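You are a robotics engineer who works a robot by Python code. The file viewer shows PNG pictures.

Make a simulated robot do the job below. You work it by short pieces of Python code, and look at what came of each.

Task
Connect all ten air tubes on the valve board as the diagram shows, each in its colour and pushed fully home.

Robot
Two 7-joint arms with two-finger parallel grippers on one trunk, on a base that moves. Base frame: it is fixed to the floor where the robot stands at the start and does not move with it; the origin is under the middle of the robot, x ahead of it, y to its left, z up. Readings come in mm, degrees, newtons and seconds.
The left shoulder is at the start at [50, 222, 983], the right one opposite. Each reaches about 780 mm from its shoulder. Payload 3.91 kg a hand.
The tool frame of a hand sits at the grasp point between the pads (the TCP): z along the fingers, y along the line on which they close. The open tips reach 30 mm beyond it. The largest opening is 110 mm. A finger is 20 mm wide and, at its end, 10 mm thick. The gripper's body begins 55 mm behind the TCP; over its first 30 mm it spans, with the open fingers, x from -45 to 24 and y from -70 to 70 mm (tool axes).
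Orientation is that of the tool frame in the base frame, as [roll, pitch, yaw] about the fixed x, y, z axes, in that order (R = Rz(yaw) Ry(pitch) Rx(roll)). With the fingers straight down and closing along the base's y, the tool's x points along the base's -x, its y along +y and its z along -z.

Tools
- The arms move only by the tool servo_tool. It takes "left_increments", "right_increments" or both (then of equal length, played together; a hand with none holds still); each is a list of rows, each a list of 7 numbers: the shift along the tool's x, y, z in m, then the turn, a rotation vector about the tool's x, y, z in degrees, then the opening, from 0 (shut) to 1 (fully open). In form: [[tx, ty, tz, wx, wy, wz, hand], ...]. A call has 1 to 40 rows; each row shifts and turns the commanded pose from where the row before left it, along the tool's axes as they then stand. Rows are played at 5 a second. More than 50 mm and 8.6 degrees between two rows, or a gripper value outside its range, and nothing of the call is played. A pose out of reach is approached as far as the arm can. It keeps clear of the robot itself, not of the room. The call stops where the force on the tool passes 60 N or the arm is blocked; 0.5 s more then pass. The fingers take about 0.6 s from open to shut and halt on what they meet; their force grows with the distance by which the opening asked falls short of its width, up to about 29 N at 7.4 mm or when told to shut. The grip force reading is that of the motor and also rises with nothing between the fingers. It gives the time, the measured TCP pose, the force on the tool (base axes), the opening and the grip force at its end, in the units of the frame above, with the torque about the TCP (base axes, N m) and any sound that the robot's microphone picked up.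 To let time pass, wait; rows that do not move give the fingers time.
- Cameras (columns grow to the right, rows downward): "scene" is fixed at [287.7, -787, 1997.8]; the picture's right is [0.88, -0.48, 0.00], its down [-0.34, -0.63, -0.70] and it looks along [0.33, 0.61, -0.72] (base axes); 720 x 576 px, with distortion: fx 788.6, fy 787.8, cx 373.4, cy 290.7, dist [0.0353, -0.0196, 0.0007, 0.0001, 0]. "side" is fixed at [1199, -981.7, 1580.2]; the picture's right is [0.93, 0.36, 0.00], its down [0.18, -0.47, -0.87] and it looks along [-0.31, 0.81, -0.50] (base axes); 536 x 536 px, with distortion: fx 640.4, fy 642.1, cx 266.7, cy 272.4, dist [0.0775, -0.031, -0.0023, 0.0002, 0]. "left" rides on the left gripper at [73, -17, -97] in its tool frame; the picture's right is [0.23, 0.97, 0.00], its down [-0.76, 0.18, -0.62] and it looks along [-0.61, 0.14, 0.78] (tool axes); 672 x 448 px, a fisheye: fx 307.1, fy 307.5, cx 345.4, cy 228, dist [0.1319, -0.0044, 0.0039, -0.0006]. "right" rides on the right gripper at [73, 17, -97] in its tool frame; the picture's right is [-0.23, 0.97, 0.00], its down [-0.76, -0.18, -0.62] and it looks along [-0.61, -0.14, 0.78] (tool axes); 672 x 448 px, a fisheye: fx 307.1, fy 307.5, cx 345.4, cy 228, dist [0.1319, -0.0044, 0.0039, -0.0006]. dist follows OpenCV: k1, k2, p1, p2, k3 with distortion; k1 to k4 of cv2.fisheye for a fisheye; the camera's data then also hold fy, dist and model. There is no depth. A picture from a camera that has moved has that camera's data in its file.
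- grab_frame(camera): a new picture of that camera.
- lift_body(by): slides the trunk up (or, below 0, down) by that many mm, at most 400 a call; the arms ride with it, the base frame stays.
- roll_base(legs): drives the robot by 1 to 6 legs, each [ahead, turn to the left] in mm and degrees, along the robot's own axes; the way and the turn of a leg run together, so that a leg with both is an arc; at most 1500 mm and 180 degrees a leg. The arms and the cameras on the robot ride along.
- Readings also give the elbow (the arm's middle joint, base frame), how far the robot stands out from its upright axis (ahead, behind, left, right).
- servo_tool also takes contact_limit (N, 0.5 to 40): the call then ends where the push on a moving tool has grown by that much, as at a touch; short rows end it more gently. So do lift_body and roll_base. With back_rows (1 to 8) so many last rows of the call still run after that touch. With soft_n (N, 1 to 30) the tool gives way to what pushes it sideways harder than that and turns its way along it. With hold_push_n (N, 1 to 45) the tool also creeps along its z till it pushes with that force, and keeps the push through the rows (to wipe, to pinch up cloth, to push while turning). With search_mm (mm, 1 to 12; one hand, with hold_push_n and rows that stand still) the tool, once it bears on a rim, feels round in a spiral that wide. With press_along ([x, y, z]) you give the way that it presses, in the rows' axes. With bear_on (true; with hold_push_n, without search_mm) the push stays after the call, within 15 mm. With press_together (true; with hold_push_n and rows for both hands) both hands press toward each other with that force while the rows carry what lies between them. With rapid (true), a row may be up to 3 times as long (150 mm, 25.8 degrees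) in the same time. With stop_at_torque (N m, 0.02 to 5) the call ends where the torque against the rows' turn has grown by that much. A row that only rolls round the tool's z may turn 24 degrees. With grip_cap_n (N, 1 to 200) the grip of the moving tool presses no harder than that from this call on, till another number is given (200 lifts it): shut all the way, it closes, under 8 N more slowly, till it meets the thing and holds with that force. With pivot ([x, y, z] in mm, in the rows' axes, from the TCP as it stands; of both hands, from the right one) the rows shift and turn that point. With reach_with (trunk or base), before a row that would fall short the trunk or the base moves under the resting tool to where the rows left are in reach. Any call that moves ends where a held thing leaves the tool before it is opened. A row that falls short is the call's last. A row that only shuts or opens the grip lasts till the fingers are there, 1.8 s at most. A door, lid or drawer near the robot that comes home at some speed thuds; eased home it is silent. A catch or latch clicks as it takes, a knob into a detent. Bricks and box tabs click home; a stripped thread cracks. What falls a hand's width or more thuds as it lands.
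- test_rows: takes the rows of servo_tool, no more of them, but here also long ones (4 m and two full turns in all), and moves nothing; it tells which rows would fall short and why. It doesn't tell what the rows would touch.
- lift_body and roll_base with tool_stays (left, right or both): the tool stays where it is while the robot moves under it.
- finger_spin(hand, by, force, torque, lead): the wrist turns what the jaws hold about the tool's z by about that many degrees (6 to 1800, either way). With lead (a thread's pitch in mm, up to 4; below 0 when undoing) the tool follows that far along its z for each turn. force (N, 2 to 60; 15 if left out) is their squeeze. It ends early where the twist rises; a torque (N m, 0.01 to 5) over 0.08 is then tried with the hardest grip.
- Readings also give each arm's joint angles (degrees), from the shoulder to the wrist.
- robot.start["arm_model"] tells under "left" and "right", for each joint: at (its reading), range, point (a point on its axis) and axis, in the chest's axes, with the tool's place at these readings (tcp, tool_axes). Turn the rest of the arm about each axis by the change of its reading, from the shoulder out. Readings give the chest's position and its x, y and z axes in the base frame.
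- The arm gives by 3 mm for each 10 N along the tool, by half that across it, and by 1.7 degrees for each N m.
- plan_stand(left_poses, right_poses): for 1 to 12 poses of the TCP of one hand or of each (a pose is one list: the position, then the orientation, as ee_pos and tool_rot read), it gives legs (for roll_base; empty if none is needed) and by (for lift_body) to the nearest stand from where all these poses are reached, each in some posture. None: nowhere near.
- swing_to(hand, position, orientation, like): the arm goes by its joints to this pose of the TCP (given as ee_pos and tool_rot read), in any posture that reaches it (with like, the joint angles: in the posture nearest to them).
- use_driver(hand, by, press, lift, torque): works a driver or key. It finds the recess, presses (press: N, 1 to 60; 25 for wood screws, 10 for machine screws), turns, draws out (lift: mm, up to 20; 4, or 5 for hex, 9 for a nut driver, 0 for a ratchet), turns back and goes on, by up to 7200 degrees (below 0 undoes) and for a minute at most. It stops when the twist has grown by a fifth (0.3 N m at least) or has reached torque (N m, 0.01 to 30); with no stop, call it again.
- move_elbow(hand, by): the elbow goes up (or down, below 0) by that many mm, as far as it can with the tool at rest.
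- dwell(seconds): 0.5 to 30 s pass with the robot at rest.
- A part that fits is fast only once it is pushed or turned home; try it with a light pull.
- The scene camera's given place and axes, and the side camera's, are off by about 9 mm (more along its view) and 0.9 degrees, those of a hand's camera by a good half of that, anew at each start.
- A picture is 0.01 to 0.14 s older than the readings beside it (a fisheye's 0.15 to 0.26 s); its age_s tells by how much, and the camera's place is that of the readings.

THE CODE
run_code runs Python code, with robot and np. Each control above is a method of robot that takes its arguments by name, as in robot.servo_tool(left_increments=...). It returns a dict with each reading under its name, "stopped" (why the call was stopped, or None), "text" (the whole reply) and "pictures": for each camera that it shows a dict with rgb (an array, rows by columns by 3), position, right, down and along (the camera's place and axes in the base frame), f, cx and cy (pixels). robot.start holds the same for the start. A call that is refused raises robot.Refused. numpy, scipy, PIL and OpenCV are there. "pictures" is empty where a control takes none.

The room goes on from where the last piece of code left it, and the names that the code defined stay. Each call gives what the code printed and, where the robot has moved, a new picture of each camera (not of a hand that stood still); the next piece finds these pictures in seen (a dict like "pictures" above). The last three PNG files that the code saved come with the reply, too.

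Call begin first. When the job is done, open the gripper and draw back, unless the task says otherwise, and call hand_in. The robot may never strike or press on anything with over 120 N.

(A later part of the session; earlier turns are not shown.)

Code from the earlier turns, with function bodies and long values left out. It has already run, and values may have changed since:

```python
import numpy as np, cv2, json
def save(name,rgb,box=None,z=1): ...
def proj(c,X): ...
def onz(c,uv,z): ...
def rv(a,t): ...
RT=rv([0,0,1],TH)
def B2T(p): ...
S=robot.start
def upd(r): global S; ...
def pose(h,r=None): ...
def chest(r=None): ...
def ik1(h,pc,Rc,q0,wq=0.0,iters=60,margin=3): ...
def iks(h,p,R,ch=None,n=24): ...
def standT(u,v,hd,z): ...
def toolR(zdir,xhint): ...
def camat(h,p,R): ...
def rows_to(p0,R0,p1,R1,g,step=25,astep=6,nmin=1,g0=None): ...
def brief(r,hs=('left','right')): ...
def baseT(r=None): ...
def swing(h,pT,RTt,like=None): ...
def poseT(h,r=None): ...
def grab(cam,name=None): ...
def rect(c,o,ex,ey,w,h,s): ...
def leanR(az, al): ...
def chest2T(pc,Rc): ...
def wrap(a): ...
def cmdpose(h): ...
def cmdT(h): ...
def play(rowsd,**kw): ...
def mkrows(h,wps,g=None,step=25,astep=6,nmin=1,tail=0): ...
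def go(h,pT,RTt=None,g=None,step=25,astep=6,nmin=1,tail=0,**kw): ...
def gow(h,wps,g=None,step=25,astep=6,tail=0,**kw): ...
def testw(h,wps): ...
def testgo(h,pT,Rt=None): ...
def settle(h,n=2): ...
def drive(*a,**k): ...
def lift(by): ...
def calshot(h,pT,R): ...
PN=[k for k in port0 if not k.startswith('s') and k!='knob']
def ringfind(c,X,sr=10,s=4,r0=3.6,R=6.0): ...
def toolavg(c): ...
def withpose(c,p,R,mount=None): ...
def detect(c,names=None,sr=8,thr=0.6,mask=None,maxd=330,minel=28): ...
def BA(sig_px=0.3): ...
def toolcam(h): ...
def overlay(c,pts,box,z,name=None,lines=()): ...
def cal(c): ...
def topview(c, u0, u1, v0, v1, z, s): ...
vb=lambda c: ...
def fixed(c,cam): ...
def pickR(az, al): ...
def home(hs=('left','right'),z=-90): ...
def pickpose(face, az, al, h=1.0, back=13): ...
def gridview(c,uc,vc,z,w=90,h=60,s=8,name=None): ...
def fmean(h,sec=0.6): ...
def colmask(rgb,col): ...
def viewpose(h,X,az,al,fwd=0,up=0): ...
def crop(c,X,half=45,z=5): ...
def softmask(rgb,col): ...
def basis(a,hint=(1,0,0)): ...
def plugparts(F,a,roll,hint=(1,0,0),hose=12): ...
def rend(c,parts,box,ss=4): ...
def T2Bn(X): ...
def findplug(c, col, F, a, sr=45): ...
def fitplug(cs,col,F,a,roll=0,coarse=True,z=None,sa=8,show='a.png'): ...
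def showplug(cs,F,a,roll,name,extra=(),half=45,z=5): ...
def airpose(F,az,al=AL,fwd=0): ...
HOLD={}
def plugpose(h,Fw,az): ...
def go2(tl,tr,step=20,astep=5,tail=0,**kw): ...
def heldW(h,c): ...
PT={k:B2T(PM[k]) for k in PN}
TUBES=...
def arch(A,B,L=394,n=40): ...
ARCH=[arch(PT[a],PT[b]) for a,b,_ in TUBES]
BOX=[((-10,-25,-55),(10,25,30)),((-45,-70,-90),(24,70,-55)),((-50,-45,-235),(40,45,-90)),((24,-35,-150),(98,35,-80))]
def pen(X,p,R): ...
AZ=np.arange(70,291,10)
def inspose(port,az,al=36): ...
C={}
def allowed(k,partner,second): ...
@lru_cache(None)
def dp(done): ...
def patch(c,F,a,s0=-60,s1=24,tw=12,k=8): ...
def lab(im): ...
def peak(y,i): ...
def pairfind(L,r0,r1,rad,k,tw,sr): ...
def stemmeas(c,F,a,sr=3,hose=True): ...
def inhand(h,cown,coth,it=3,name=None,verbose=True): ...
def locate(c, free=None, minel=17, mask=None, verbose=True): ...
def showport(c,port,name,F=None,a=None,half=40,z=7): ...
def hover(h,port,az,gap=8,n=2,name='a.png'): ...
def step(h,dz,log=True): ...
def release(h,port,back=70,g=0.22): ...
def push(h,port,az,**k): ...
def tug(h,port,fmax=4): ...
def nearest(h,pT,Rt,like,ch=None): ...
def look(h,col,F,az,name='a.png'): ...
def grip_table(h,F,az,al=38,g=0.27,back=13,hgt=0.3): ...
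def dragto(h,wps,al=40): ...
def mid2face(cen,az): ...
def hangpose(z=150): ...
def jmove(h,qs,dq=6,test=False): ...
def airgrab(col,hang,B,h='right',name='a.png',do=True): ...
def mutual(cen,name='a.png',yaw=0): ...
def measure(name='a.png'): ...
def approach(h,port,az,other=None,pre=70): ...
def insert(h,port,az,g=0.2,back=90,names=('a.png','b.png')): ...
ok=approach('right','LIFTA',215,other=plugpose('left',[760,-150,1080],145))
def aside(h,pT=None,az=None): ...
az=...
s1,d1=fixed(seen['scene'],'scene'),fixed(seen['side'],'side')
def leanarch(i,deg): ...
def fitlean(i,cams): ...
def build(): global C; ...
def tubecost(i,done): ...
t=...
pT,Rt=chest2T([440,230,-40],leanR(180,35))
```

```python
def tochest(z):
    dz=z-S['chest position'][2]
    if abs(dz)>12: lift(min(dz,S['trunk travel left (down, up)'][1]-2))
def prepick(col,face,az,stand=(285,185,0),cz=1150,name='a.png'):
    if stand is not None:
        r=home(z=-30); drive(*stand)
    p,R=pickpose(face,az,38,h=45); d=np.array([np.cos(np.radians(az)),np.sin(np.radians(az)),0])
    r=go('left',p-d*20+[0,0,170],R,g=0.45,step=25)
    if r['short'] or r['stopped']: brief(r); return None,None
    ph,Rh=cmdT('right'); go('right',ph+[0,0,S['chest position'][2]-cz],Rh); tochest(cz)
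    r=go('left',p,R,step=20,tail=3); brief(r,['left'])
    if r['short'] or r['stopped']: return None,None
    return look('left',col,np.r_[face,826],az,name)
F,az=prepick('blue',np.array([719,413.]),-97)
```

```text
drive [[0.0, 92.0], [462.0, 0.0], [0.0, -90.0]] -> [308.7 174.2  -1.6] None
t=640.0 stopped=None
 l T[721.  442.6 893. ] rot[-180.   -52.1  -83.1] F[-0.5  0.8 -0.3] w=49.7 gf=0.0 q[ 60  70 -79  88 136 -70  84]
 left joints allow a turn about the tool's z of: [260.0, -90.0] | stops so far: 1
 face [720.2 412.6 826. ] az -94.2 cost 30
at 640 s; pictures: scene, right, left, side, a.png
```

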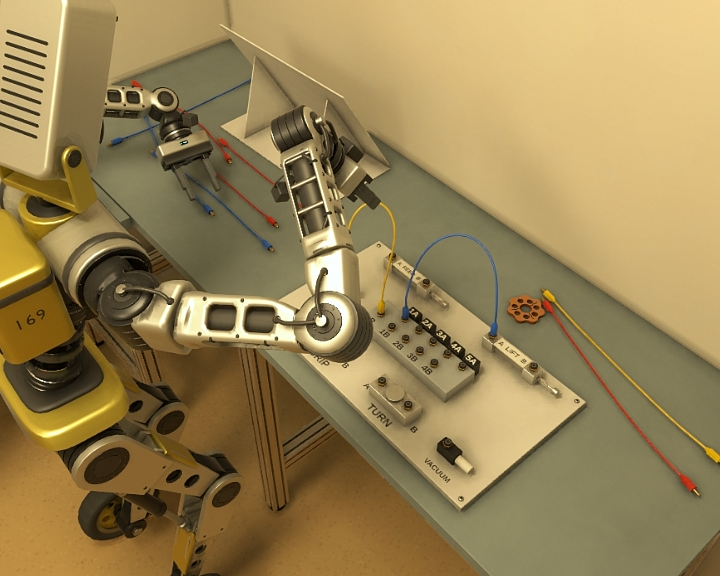

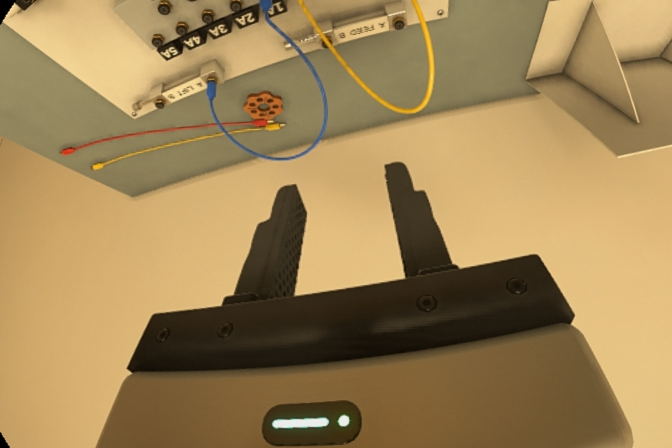

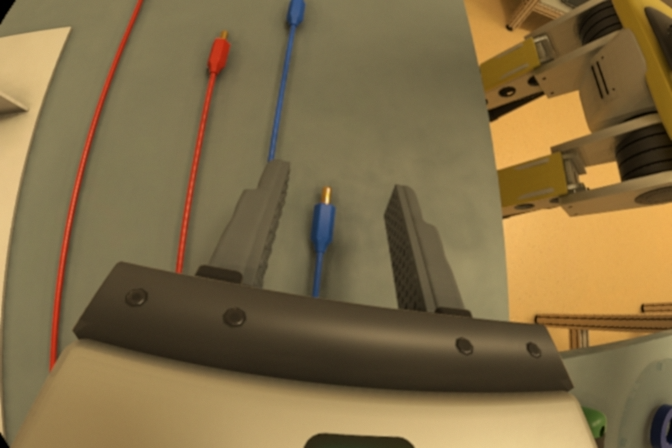

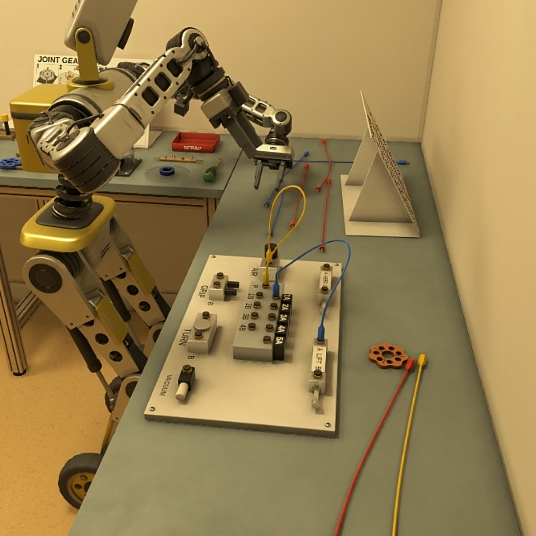

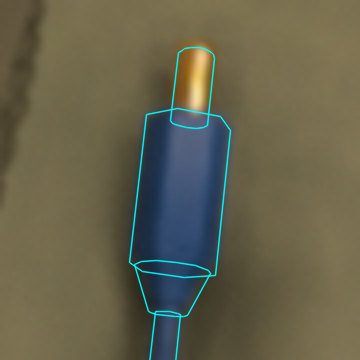

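```python
def liftup(via=None):
    p,R=cmdT('left'); az=np.degrees(np.arctan2(R[1,2],R[0,2])); d=np.array([np.cos(np.radians(az)),np.sin(np.radians(az)),0])
    W=[(p+[0,0,30],R),(np.r_[(p-d*70)[:2],1080] if via is None else np.array(via,float),R)]
    r=gow('left',W,step=18)
    if r['short'] or r['stopped']: brief(r); return False
    tochest(1220)
    pT,Rt=chest2T([410,200,110],pickR(-90,45)); r=go('left',pT,Rt,step=15)
    if r['short'] or r['stopped']: brief(r); return False
    W=[chest2T([410,130,130],leanR(-150,0)),chest2T([405,85,135],leanR(160,20))]
    r=gow('left',W,step=15,astep=4,tail=2); brief(r,['left'])
    upd(robot.dwell(seconds=9)); return not(r['short'] or r['stopped'])
def hangguess(col):
    pl,Rl=cmdT('left'); d=Rl[:,0].copy(); d[2]=0; d/=np.linalg.norm(d); g=pl-83*d+[0,0,-372]
    c=cal(grab('left')); uv,sc=findplug(c,col,g+[0,0,-12],np.array([0,0,-1.]),sr=40)
    X=B2T(onz(c,uv,g[2]-12))+[0,0,12]; print(' guess',g,'seen',X,'score %.2f'%sc); return X if sc>0.3 else g
ok=grip_table('left',F,az,38)
if ok: ok=liftup()
if ok: hang=hangguess('blue')
```

```text
touch z 818.5 F 3.8; w 12.6 gf 29.2 [ 0.2 -0.1  0.1]
t=661.6 stopped=None
 l T[ 714.7  247.8 1356.3] rot[179.8  19.8 172.6] F[-0.1  0.7  0.6] w=12.6 gf=29.0 q[137  28 -90  89 118 -98  45]
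 left joints allow a turn about the tool's z of: [220.0, -150.0] | stops so far: 1
 guess [791.6 217.3 983.1] seen [795.7 241.2 983.1] score 0.80
at 671 s; pictures: scene, right, left, side
```

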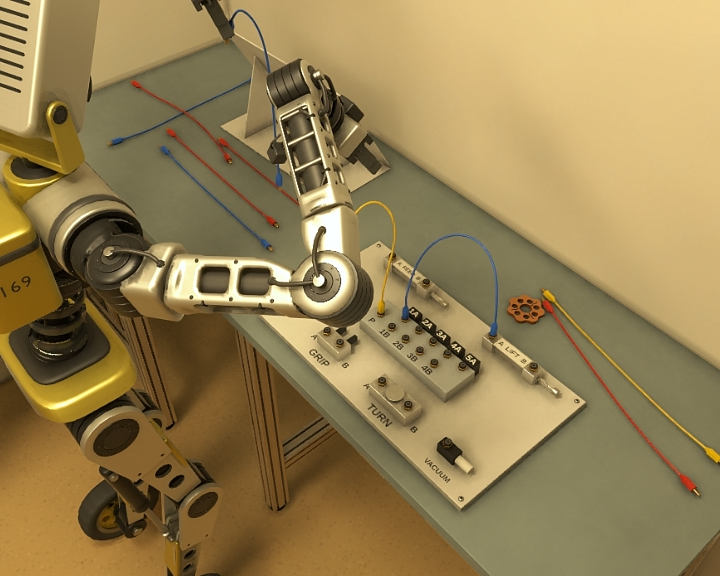

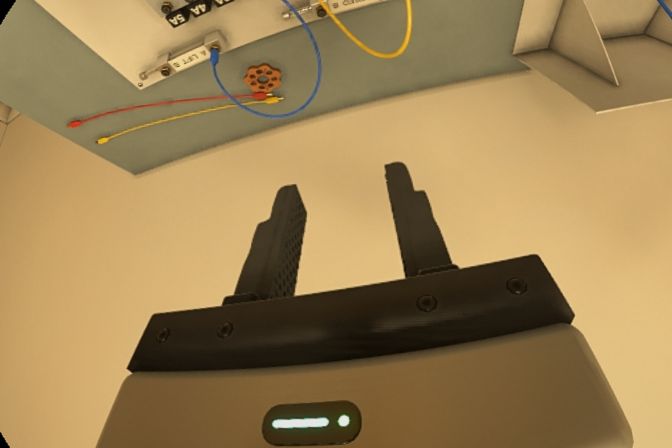

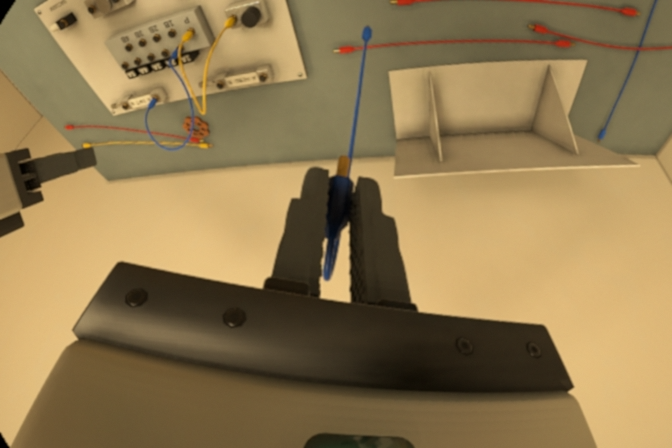

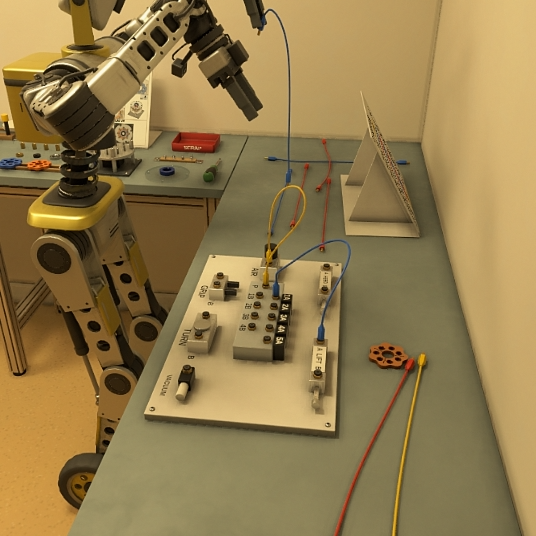

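```python
AL=37.0
def both(col,hang):
    hd=baseT()[2]; B=(250 if S['left_gripper_width']>11.8 else 222)+hd
    ok=airgrab(col,hang,B,name='b.png')
    if not ok: return False
    cp=B2T(S['chest position']); cen=cp+rv([0,0,1],np.radians(hd))@np.array([440,30,0]); cen[2]=1125
    return mutual(cen,yaw=hd)
ok=both('blue',hang); print(ok)
```

```text
hanging [795.8 240.5 971.6] [-0.021, 0.015, -1.0] cost 97 vs guess [ 0.1 -0.7  0.5]
 in tool [ 7.2  1.7 33.6] cost 166
 w 12.5 29.0
t=691.3 stopped=None
 l T[ 734.2  274.8 1156. ] rot[179.8  37.7 150.4] F[0.6 0.2 1. ] w=12.4 gf=29.0 q[112  55 -96 126  87 -60  34]
 r T[ 736.4  111.7 1157. ] rot[ 179.9   33.4 -125.8] F[ 1.1 -0.4  0.4] w=12.5 gf=29.0 q[104  40 -86 119  84 -70  41]
 left joints allow a turn about the tool's z of: [200.0, -140.0] | stops so far: 1
left F [3.24, 0.32, 35.86] alpha 38.5 [[0.01, 4.73, 0.04], [-0.04, 4.82, -0.3, -0.03, 2.88]]
right F [7.46, 0.47, 35.0] alpha 33.0 [[0.02, 4.98, 0.0], [0.04, 4.2, -0.57, 0.03, 4.23]]
True
at 692 s; pictures: scene, right, left, side, b.png, a.png
```

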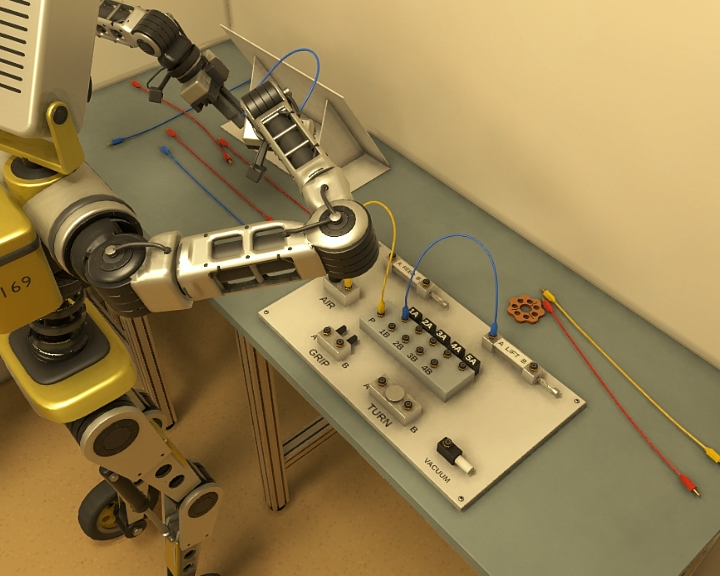

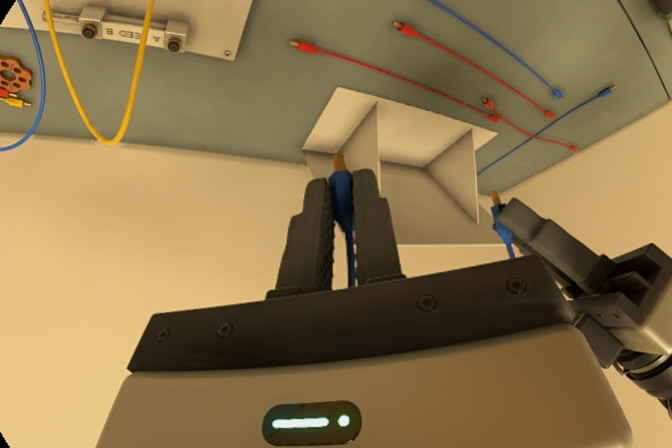

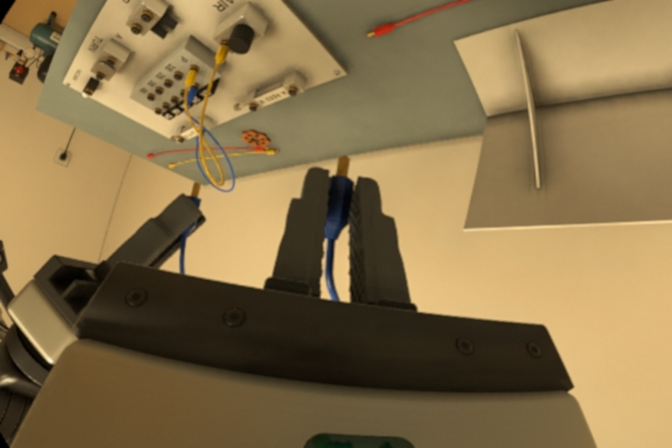

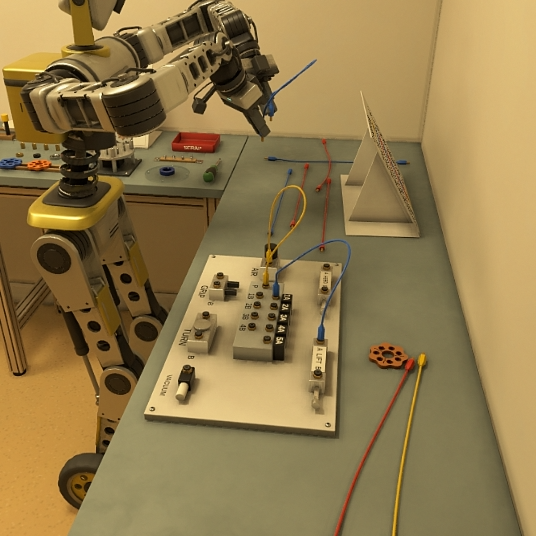

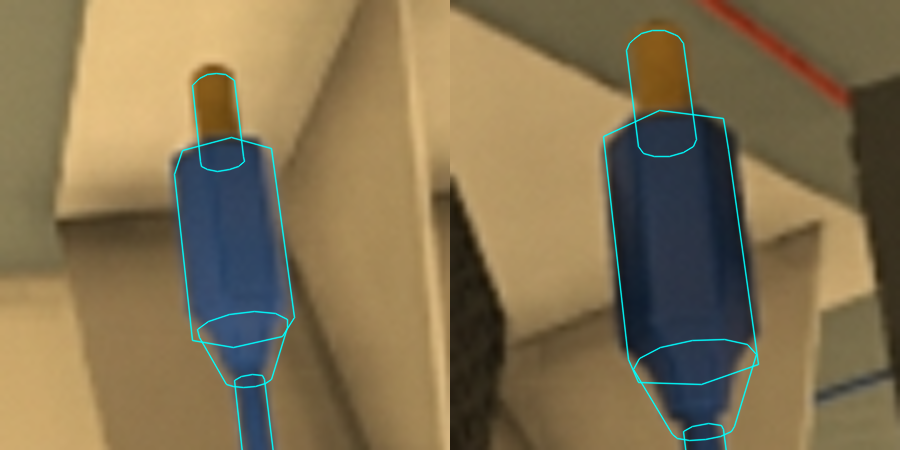

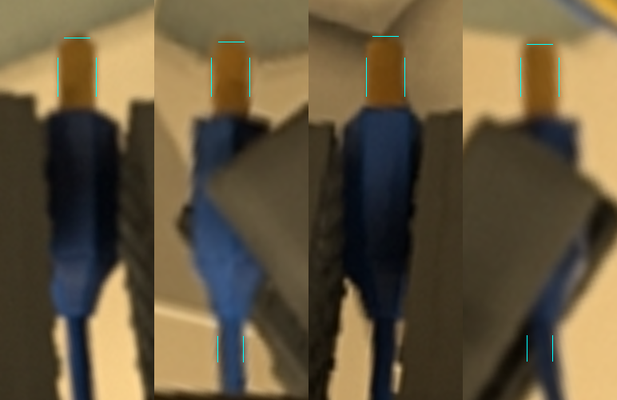

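```python
r=drive(275,-190,0); upd(robot.dwell(seconds=1))
ok=approach('right','2A',210,other=plugpose('left',[665,-40,1100],145))
if ok: print(insert('right','2A',210))
```

```text
drive [[0.0, -94.0], [366.0, 0.0], [0.0, 95.0]] -> [ 285.  -198.1    2.2] None
 locate [-1.06, -0.09, -0.62, 0.03, 0.03, -0.03] {'1B': 0.1, '2B': 0.0, '3B': 0.1, '4B': 0.1, '2A': 0.1, '3A': 0.0, '4A': 0.1, '5A': 0.1}
 err [1.09, 0.56, -0.84] axis [-0.001, -0.002, -1.0] stem t -0.27 ds 1.37 w 5.2
 locate [-0.23, -0.61, -0.65, 0.04, 0.01, -0.07] {'1B': 0.1, '2B': 0.1, '3B': 0.1, '4B': 0.1, '2A': 0.1, '3A': 0.1, '4A': 0.1, '5A': 0.1}
 err [-0.83, 0.81, 1.03] axis [-0.0, -0.002, -1.0] stem t 0.58 ds 0.31 w 7.0
 push 2A 12.6:0 11.1:-0 10.5:3 8.5:3 8.0:4 5.3:3 5.1:4 4.8:6 3.6:8 2.2:10 1.8:11 -0.0:9*snap -1.4:10 -1.4:12 -1.4:14 -1.4:17 | F [-2.9 -1.5 17.2] e [-1.   0.5 -1.4] w 12.4
 tug [-2.3  1.8 -5.2] face-port [-0.8  0.5 -1.3]
t=735.5 stopped=None
 r T[ 755.1 -200.1  992.7] rot[ 179.7   33.2 -136.3] F[ 0.3 -1.2  0.2] w=22.3 gf=0.0 q[ 86  29 -99 110  53 -64  64]
 right joints allow a turn about the tool's z of: [170.0, -270.0] | stops so far: 1
True
at 736 s; pictures: scene, right, left, side, a.png
```

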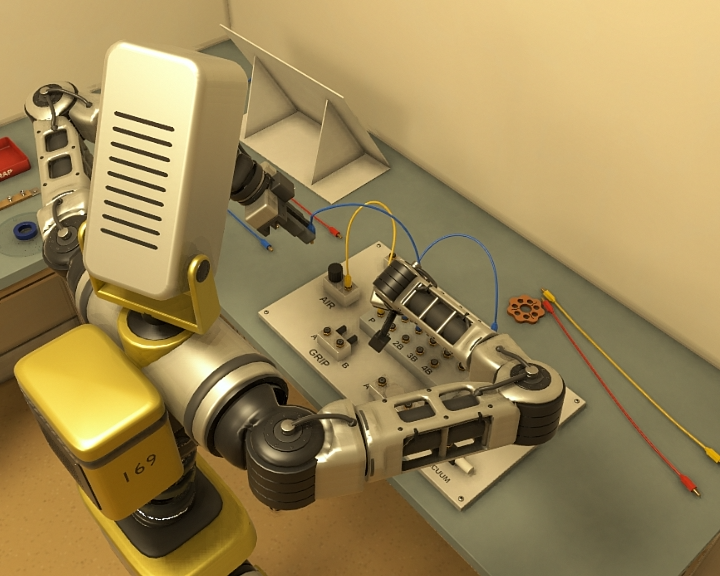

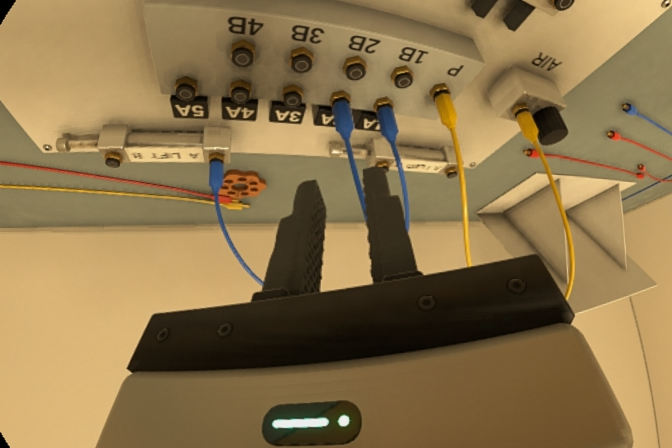

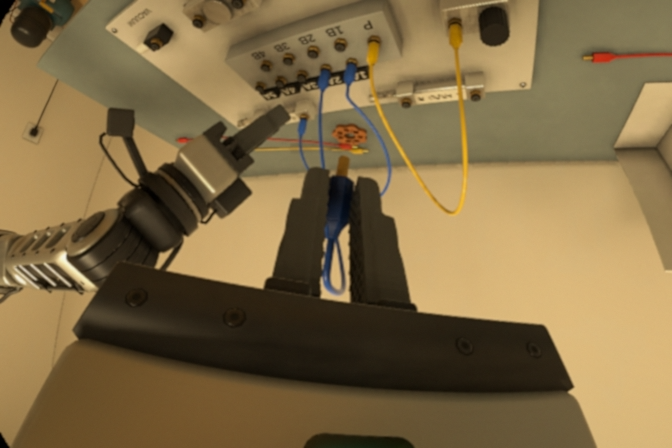

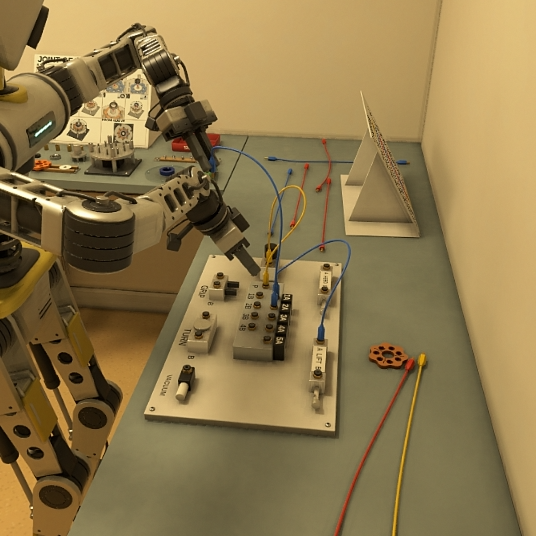

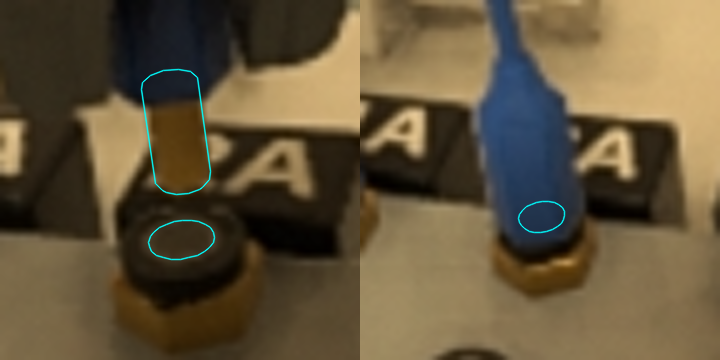

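```python
aside('right')
def second(h,port,azs,**k):
    for az in azs:
        p2,R=plugpose(h,PT[port]+[0,0,20],az); t=testw(h,[(p2-R[:,2]*70+[0,0,25],R),(p2,R),(p2-[0,0,28],R),(p2-R[:,2]*90,R)])
        if 'every' in t: break
        print(az,t[:200])
    else: return False
    return approach(h,port,az) and insert(h,port,az,**k)
print(second('left','GRIPA',(165,150,135)))
```

```text
165 left hand would fall short: row 1, 2, 3, 4, 8 (row 1: joint 4 at its end (1 is at the shoulder); short by 23.0 mm and 3.0 degrees; the last pose is in reach with the trunk moved by -250.0 mm; with rea
150 left hand would fall short: row 1, 2, 3, 8 (row 1: joint 4 at its end (1 is at the shoulder); short by 12.0 mm and 1.0 degrees; the last pose is in reach with the trunk moved by -250.0 mm; with reach_
 locate [-0.17, -0.11, -0.07, -0.0, 0.0, -0.0] {'GRIPB': 0.0}
 err [-0.89, 2.39, 1.1] axis [0.003, 0.003, -1.0] stem t 0.07 ds 1.03 w 4.6
 locate [-0.54, -0.1, -0.6, 0.01, 0.02, -0.01] {'GRIPB': 0.0}
 err [0.31, -0.65, -0.4] axis [0.002, 0.003, -1.0] stem t 0.09 ds 0.59 w 4.5
 push GRIPA 12.7:-0 11.4:1 8.5:3 8.6:4 6.8:3 6.6:5 5.0:7 4.8:8 6.0:10 2.5:9 0.8:9*snap 0.5:11 0.4:14 0.4:18 | F [ 0.2  0.7 17.7] e [-0.7  0.3  0.4] w 11.8
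 tug [ 0.  -1.3 -4.8] face-port [-0.6  0.3  0.4]
t=770.5 stopped=None
 l T[623.   -4.9 978.1] rot[179.7  38.6 148.8] F[ 0.8  0.3 -0.3] w=22.2 gf=0.0 q[  88   78 -114  140   51  -38   28]
 left joints allow a turn about the tool's z of: [210.0, -150.0] | stops so far: 1
True
at 771 s; pictures: scene, right, left, side, a.png
```

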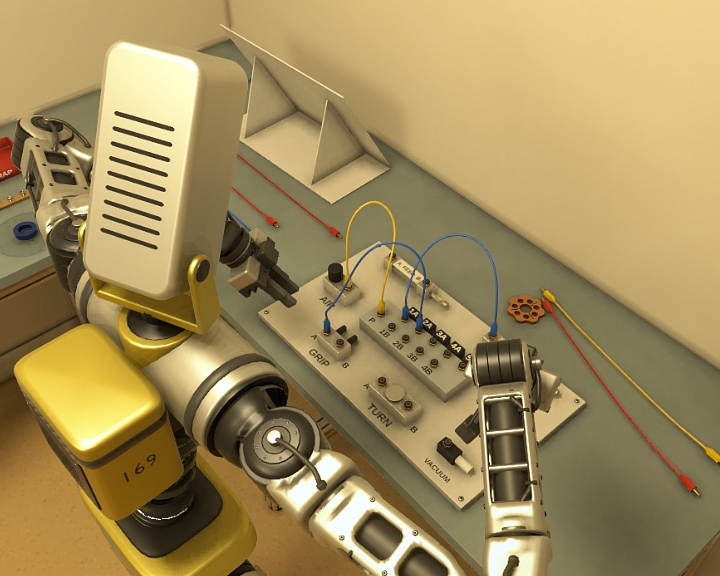

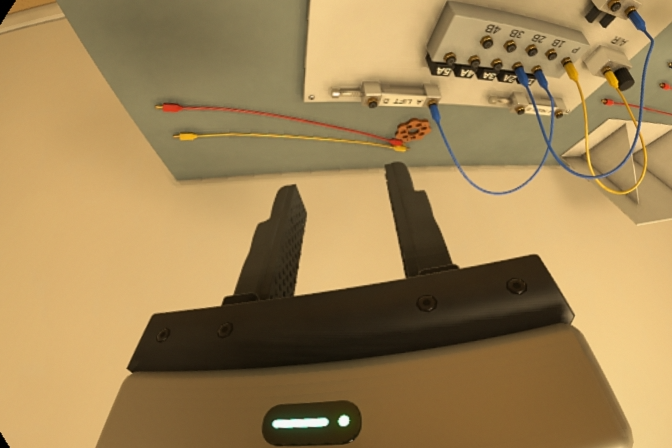

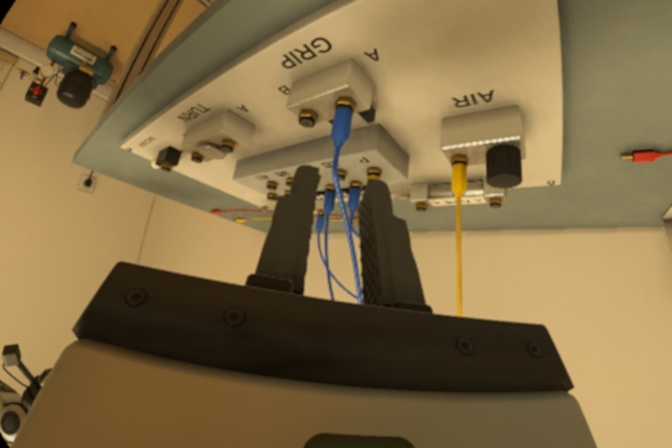

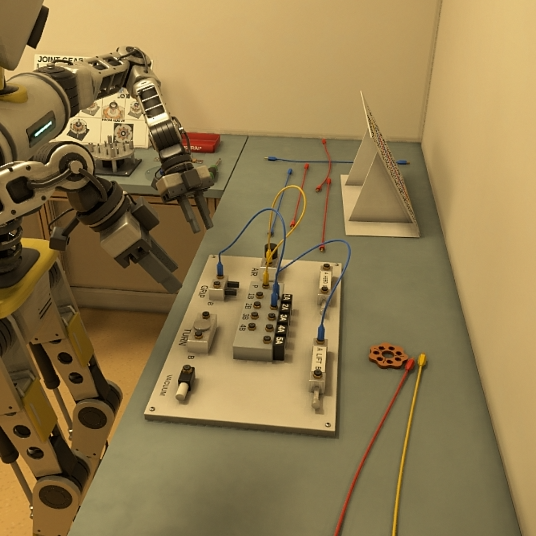

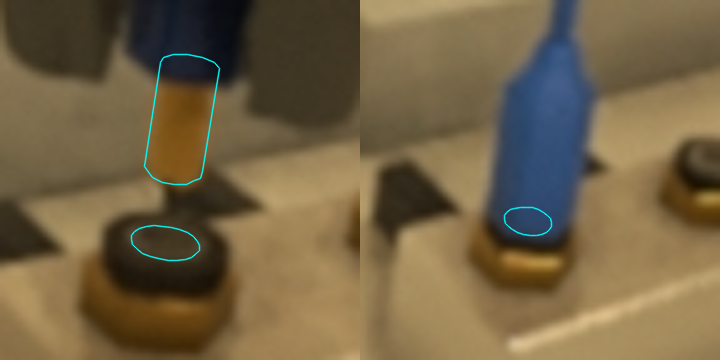

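```python
p,R=cmdT('left'); r=go('left',[660,70,1100],R)
F,az=prepick('red',np.array([806,288.]),-91,stand=(272,185,0))
```

```text
drive [[0.0, 90.0], [383.0, 0.0], [0.0, -92.0]] -> [266.2 184.    0. ] None
t=793.0 stopped=None
 l T[806.1 317.5 891.1] rot[-179.6  -51.8  -77.2] F[ 0.6 -0.   0.1] w=49.0 gf=0.0 q[ 74  38 -90  65 137 -60  94]
 left joints allow a turn about the tool's z of: [270.0, -90.0] | stops so far: 1
 face [805.3 287.2 826. ] az -91.2 cost 45
at 793 s; pictures: scene, right, left, side, a.png
```

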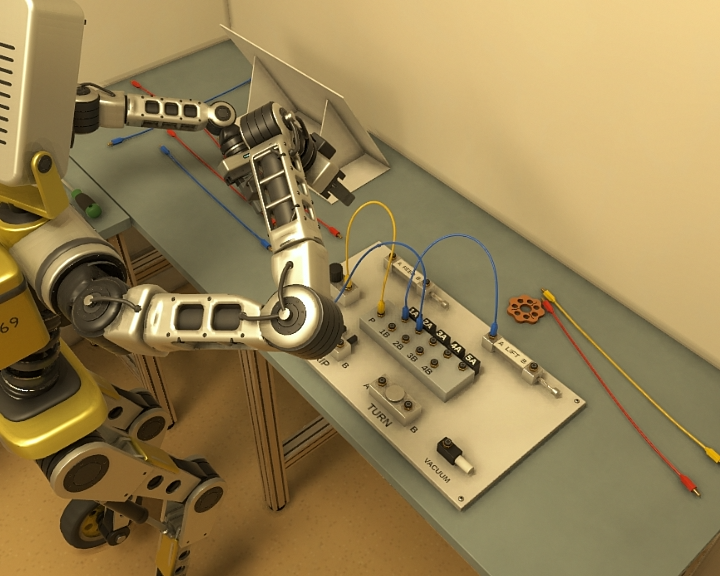

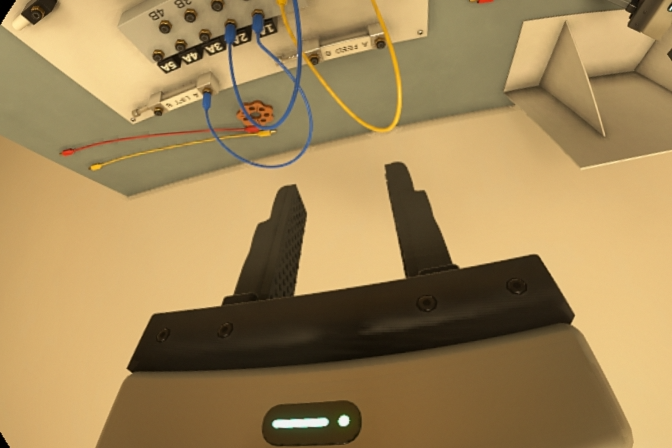

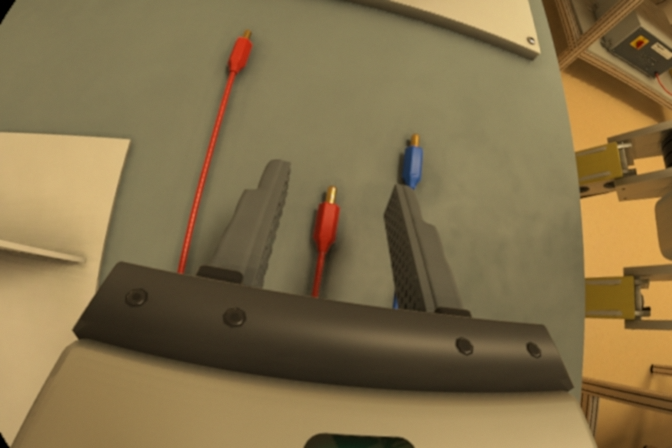

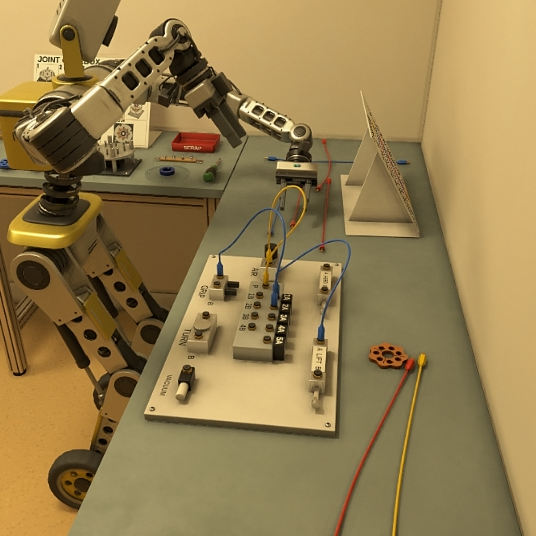

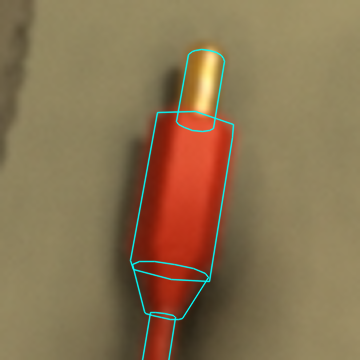

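```python
s1,d1=fixed(seen['scene'],'scene'),fixed(seen['side'],'side'); cr=cal(dict(seen['right'],cam='right',p=pose('right')[0],R=pose('right')[1]))
for i in(0,1,3):
    v,deg=fitlean(i,[s1,d1,cr]); ARCH[i]=leanarch(i,deg); print(i,round(float(v),1),deg,ARCH[i][20])
build(); m=np.zeros(10); m[[0,1,3]]=1
for k in('FEEDB','3B'): print(k,{int(z):round(C[k,z]@m) for z in AZ})
def take(col,F,az,via=None):
    ok=grip_table('left',F,az,38,back=14)
    if ok: ok=liftup(via)
    if ok: ok=both(col,hangguess(col))
    return ok
print(take('red',F,az))
```

```text
0 17.2 8 [ 802.3  -34.1 1069.7]
1 6.8 48 [ 956.4 -138.5 1005.6]
3 18.2 16 [ 762.3  -74.9 1049.6]
FEEDB {70: 0, 80: 0, 90: 0, 100: 0, 110: 0, 120: 1, 130: 37, 140: 75, 150: 95, 160: 108, 170: 138, 180: 147, 190: 140, 200: 113, 210: 97, 220: 76, 230: 50, 240: 39, 250: 30, 260: 25, 270: 26, 280: 39, 290: 55}
3B {70: 133, 80: 142, 90: 119, 100: 84, 110: 66, 120: 31, 130: 6, 140: 2, 150: 0, 160: 0, 170: 0, 180: 0, 190: 0, 200: 0, 210: 0, 220: 0, 230: 0, 240: 0, 250: 0, 260: 0, 270: 0, 280: 0, 290: 0}
 touch z 818.5 F 5.5; w 12.7 gf 28.9 [-1.   0.8  3.3]
t=814.1 stopped=None
 l T[ 671.5  272.3 1355.3] rot[-179.9   20.2  174.4] F[-0.3  0.6  0. ] w=12.7 gf=28.7 q[137  29 -90  89 118 -98  45]
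 left joints allow a turn about the tool's z of: [220.0, -150.0] | stops so far: 1
 guess [751.4 243.5 980.9] seen [755.1 271.8 980.9] score 0.64
 hanging [752.6 269.3 970.1] [-0.025, 0.013, -1.0] cost 144 vs guess [-2.5 -2.5  1.2]
 in tool [ 7.7  0.1 35.9] cost 179
 w 12.7 29.2
t=844.0 stopped=None
 l T[ 692.2  299.1 1160.6] rot[179.9  38.1 151.9] F[0.3 0.3 1. ] w=12.7 gf=28.9 q[112  55 -95 126  88 -60  33]
 r T[ 698.5  136.1 1157.3] rot[-179.8   34.3 -123.7] F[ 0.6  0.4 -0.1] w=12.7 gf=29.5 q[114  40 -96 119  88 -62  41]
 left joints allow a turn about the tool's z of: [200.0, -140.0] | stops so far: 1
left F [3.23, 0.29, 37.46] alpha 38.0 [[0.02, 4.83, -0.11], [0.07, 4.87, 0.71, 0.06, 2.65]]
right F [8.29, 0.03, 35.65] alpha 32.5 [[0.01, 5.31, 0.15], [0.15, 4.37, -1.23, 0.42, 4.47]]
True
at 845 s; pictures: scene, right, left, side, b.png, a.png
```

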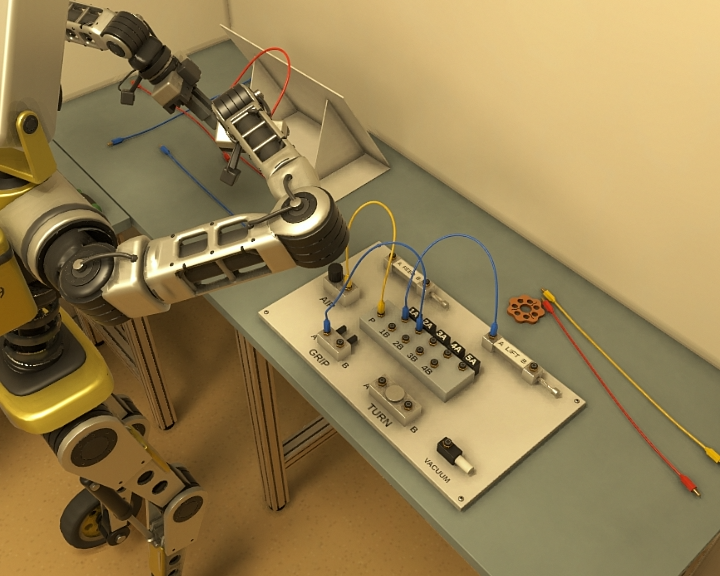

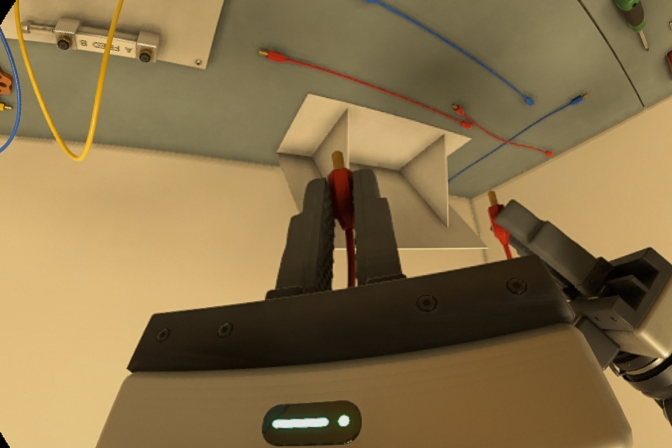

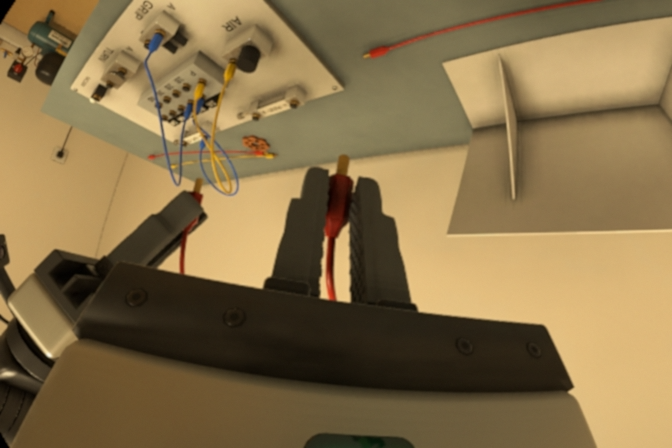

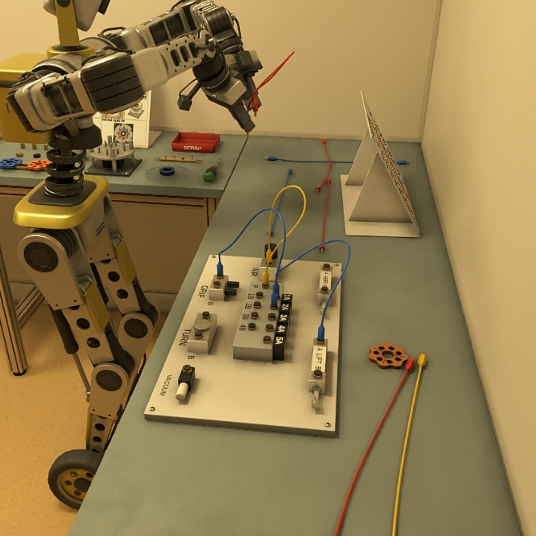

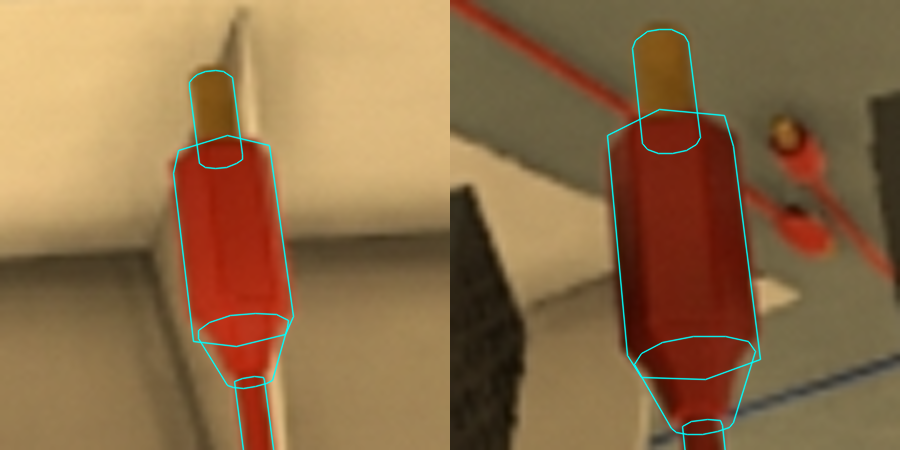

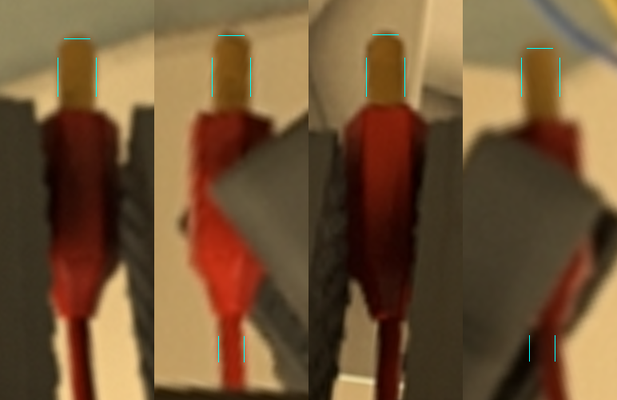

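```python
def inhand(h,cown,coth,it=3,verbose=True):
    H=HOLD[h]; t=np.radians(H.get('al',38.0 if h=='left' else AL-0.5)); a_new=np.array([np.sin(t),0,np.cos(t)]); H['F']=H['F']+7*(H['a']-a_new); H['a']=a_new
    for n in range(it):
        A=[];b=[]; ims=[]; inf=[]
        for c in [cown]+list(coth):
            Rw=RT.T@cown['Ra']; F,a=heldW(h,cown); m=stemmeas(c,F,a,sr=3.5 if n==0 else 1.5,hose=False)
            sg=0.15 if c is cown else 0.5; A.append(m['e']@Rw/sg); b.append(m['t']/sg)
            f=np.cross(m['v'],m['e']); f*=np.sign(f@a); sg2=0.35 if c is cown else 1.0
            A.append(f@Rw/sg2); b.append(m['ds']*(f@a)/sg2); inf.append([round(float(m[k_]),2) for k_ in('t','w','ds')])
            im=m['im'].copy(); k=8
            for tt in(-3,3): cv2.line(im,(int((12+m['t']+tt)*k),int(14*k)),(int((12+m['t']+tt)*k),int(20*k)),(0,255,255),1)
            y=int((24-m['se']-m['ds'])*k); cv2.line(im,(80,y),(112,y),(0,255,255),1); ims.append(im[40:500])
        A.append([0,1/1.0,0]); b.append(-(H['F'][1]-0.35)/1.0)
        H['F']=H['F']+np.linalg.lstsq(np.array(A),np.array(b),rcond=None)[0]
    if verbose: print(h,'F',np.round(H['F'],2).tolist(),inf)
    return np.hstack(ims)
r=drive(285,-150,-8); measure('b.png')
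ok=approach('right','3B',205,other=plugpose('left',[820,-90,1130],125))
if ok: print(insert('right','3B',205))
```

```text
drive [[0.0, -87.0], [334.0, 0.0], [0.0, 79.0]] -> [ 283.4 -152.6   -7.8] None
left F [3.1, 0.28, 37.12] [[0.0, 4.77, -0.12], [0.13, 4.63, 0.69]]
right F [7.81, 0.26, 35.26] [[-0.0, 5.16, 0.14], [0.14, 4.17, -1.03]]
 locate [-0.44, -0.84, 0.15, 0.04, 0.09, 0.04] {'1B': 0.2, '2B': 0.1, '3B': 0.1, '4B': 0.2, '4A': 0.1, '5A': 0.1, 'GRIPB': 0.1}
 err [-0.19, -0.56, -1.67] axis [0.005, 0.0, -1.0] stem t -0.26 ds 0.86 w 5.9
 locate [-1.19, -0.0, 0.05, 0.04, 0.03, 0.07] {'1B': 0.0, '2B': 0.1, '3B': 0.1, '4B': 0.1, '4A': 0.1, '5A': 0.1, 'GRIPB': 0.1}
 err [-0.39, 1.07, 0.24] axis [0.005, -0.0, -1.0] stem t -0.23 ds 0.92 w 5.8
 push 3B 13.5:-0 11.4:0 11.2:1 9.6:2 9.1:3 6.6:3 6.6:5 4.8:7 4.4:9 3.9:10 3.4:12 0.7:9*snap 0.5:12 0.5:14 0.4:18 | F [-1.7  1.2 17.8] e [-0.5 -0.4  0.4] w 12.6
 tug [ 1.8  4.9 -5. ] face-port [-0.3 -0.4  0.4]
t=887.8 stopped=None
 r T[ 712.6 -238.1  989.9] rot[ 179.9   36.3 -141.1] F[-0.2  0.1 -0.6] w=22.3 gf=0.0 q[  93   32 -109  119   48  -57   71]
 right joints allow a turn about the tool's z of: [170.0, -290.0] | stops so far: 1
True
at 888 s; pictures: scene, right, left, side, b.png, a.png
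```

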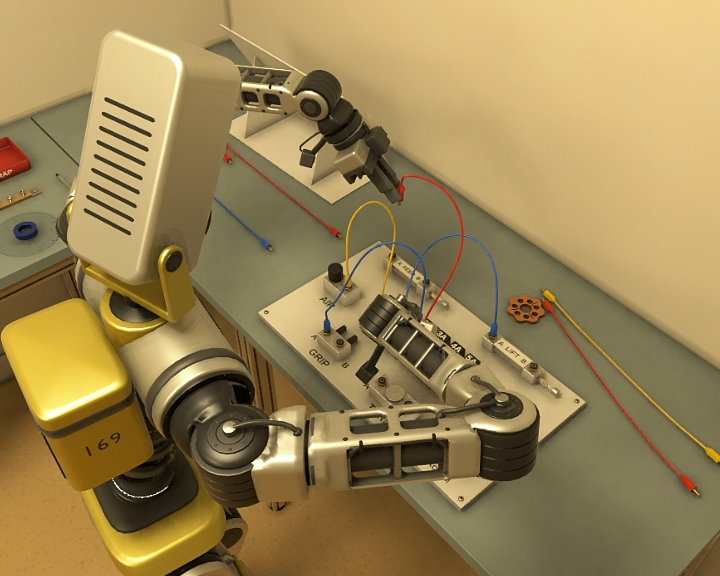

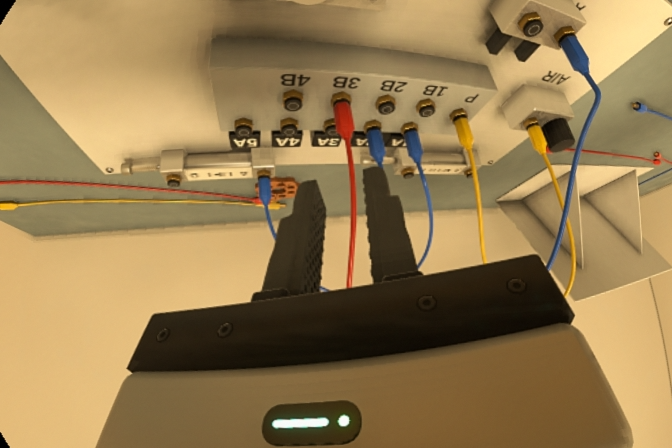

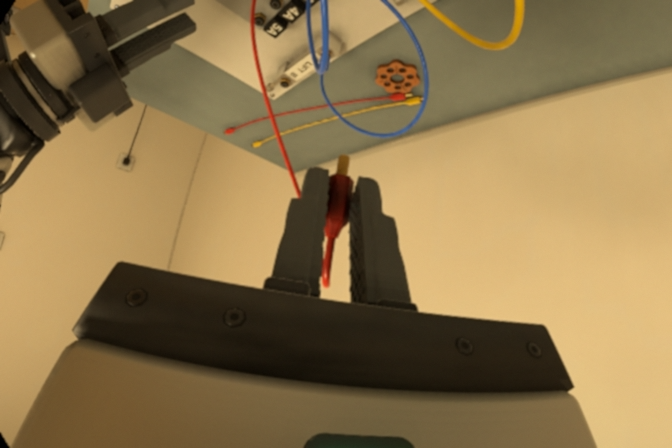

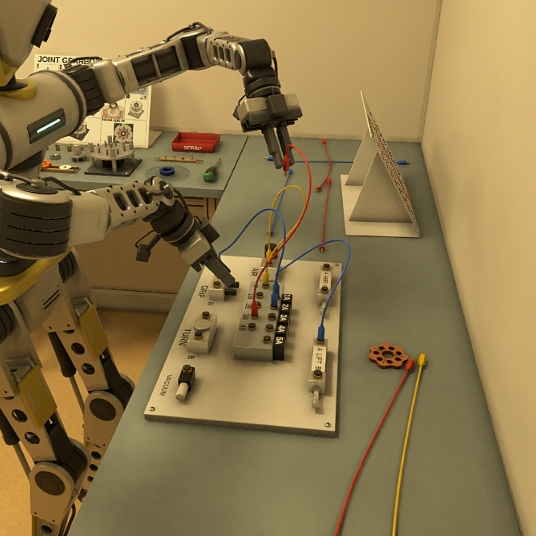

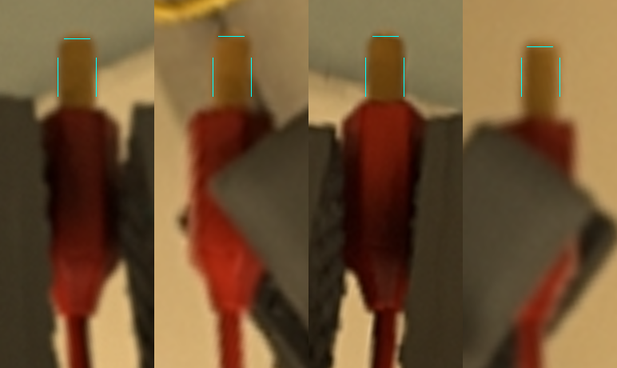

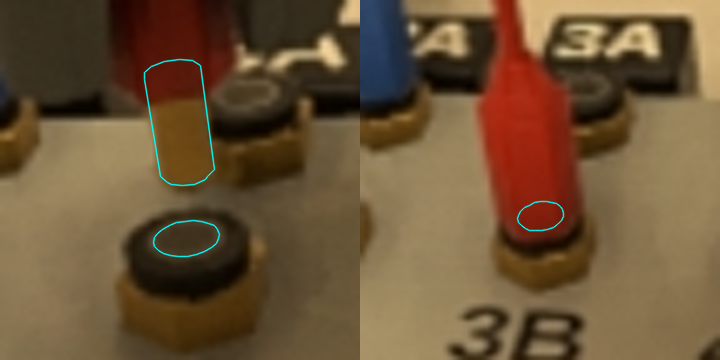

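```python
aside('right',[620,-450,1130])
r=upd(robot.roll_base(legs=[[55,0]])); CMD={'left':None,'right':None}; print(baseT(),r['stopped'])
W=[plugpose('left',[930,-60,1110],98),plugpose('left',[925,-50,1000],98)]
p2,R=plugpose('left',PT['FEEDB']+[0,0,20],100)
print(testw('left',W+[(p2,R),(p2-[0,0,30],R)]))
r=gow('left',W,step=10,astep=4,tail=2); brief(r,['left']); print(B2T(r['left_elbow']))
```

```text
[ 340.4 -159.2   -8. ] None
every row is in reach
t=897.0 stopped=None
 l T[ 921.9  -30.5 1033. ] rot[-179.9   38.   112.2] F[-0.1 -0.3 -1.6] w=12.7 gf=28.9 q[ 85  48 -89  75 118 -62 -56]
 left joints allow a turn about the tool's z of: [120.0, -250.0] | stops so far: 1
[ 655.5  231.9 1200.5]
at 897 s; pictures: scene, right, left, side
```

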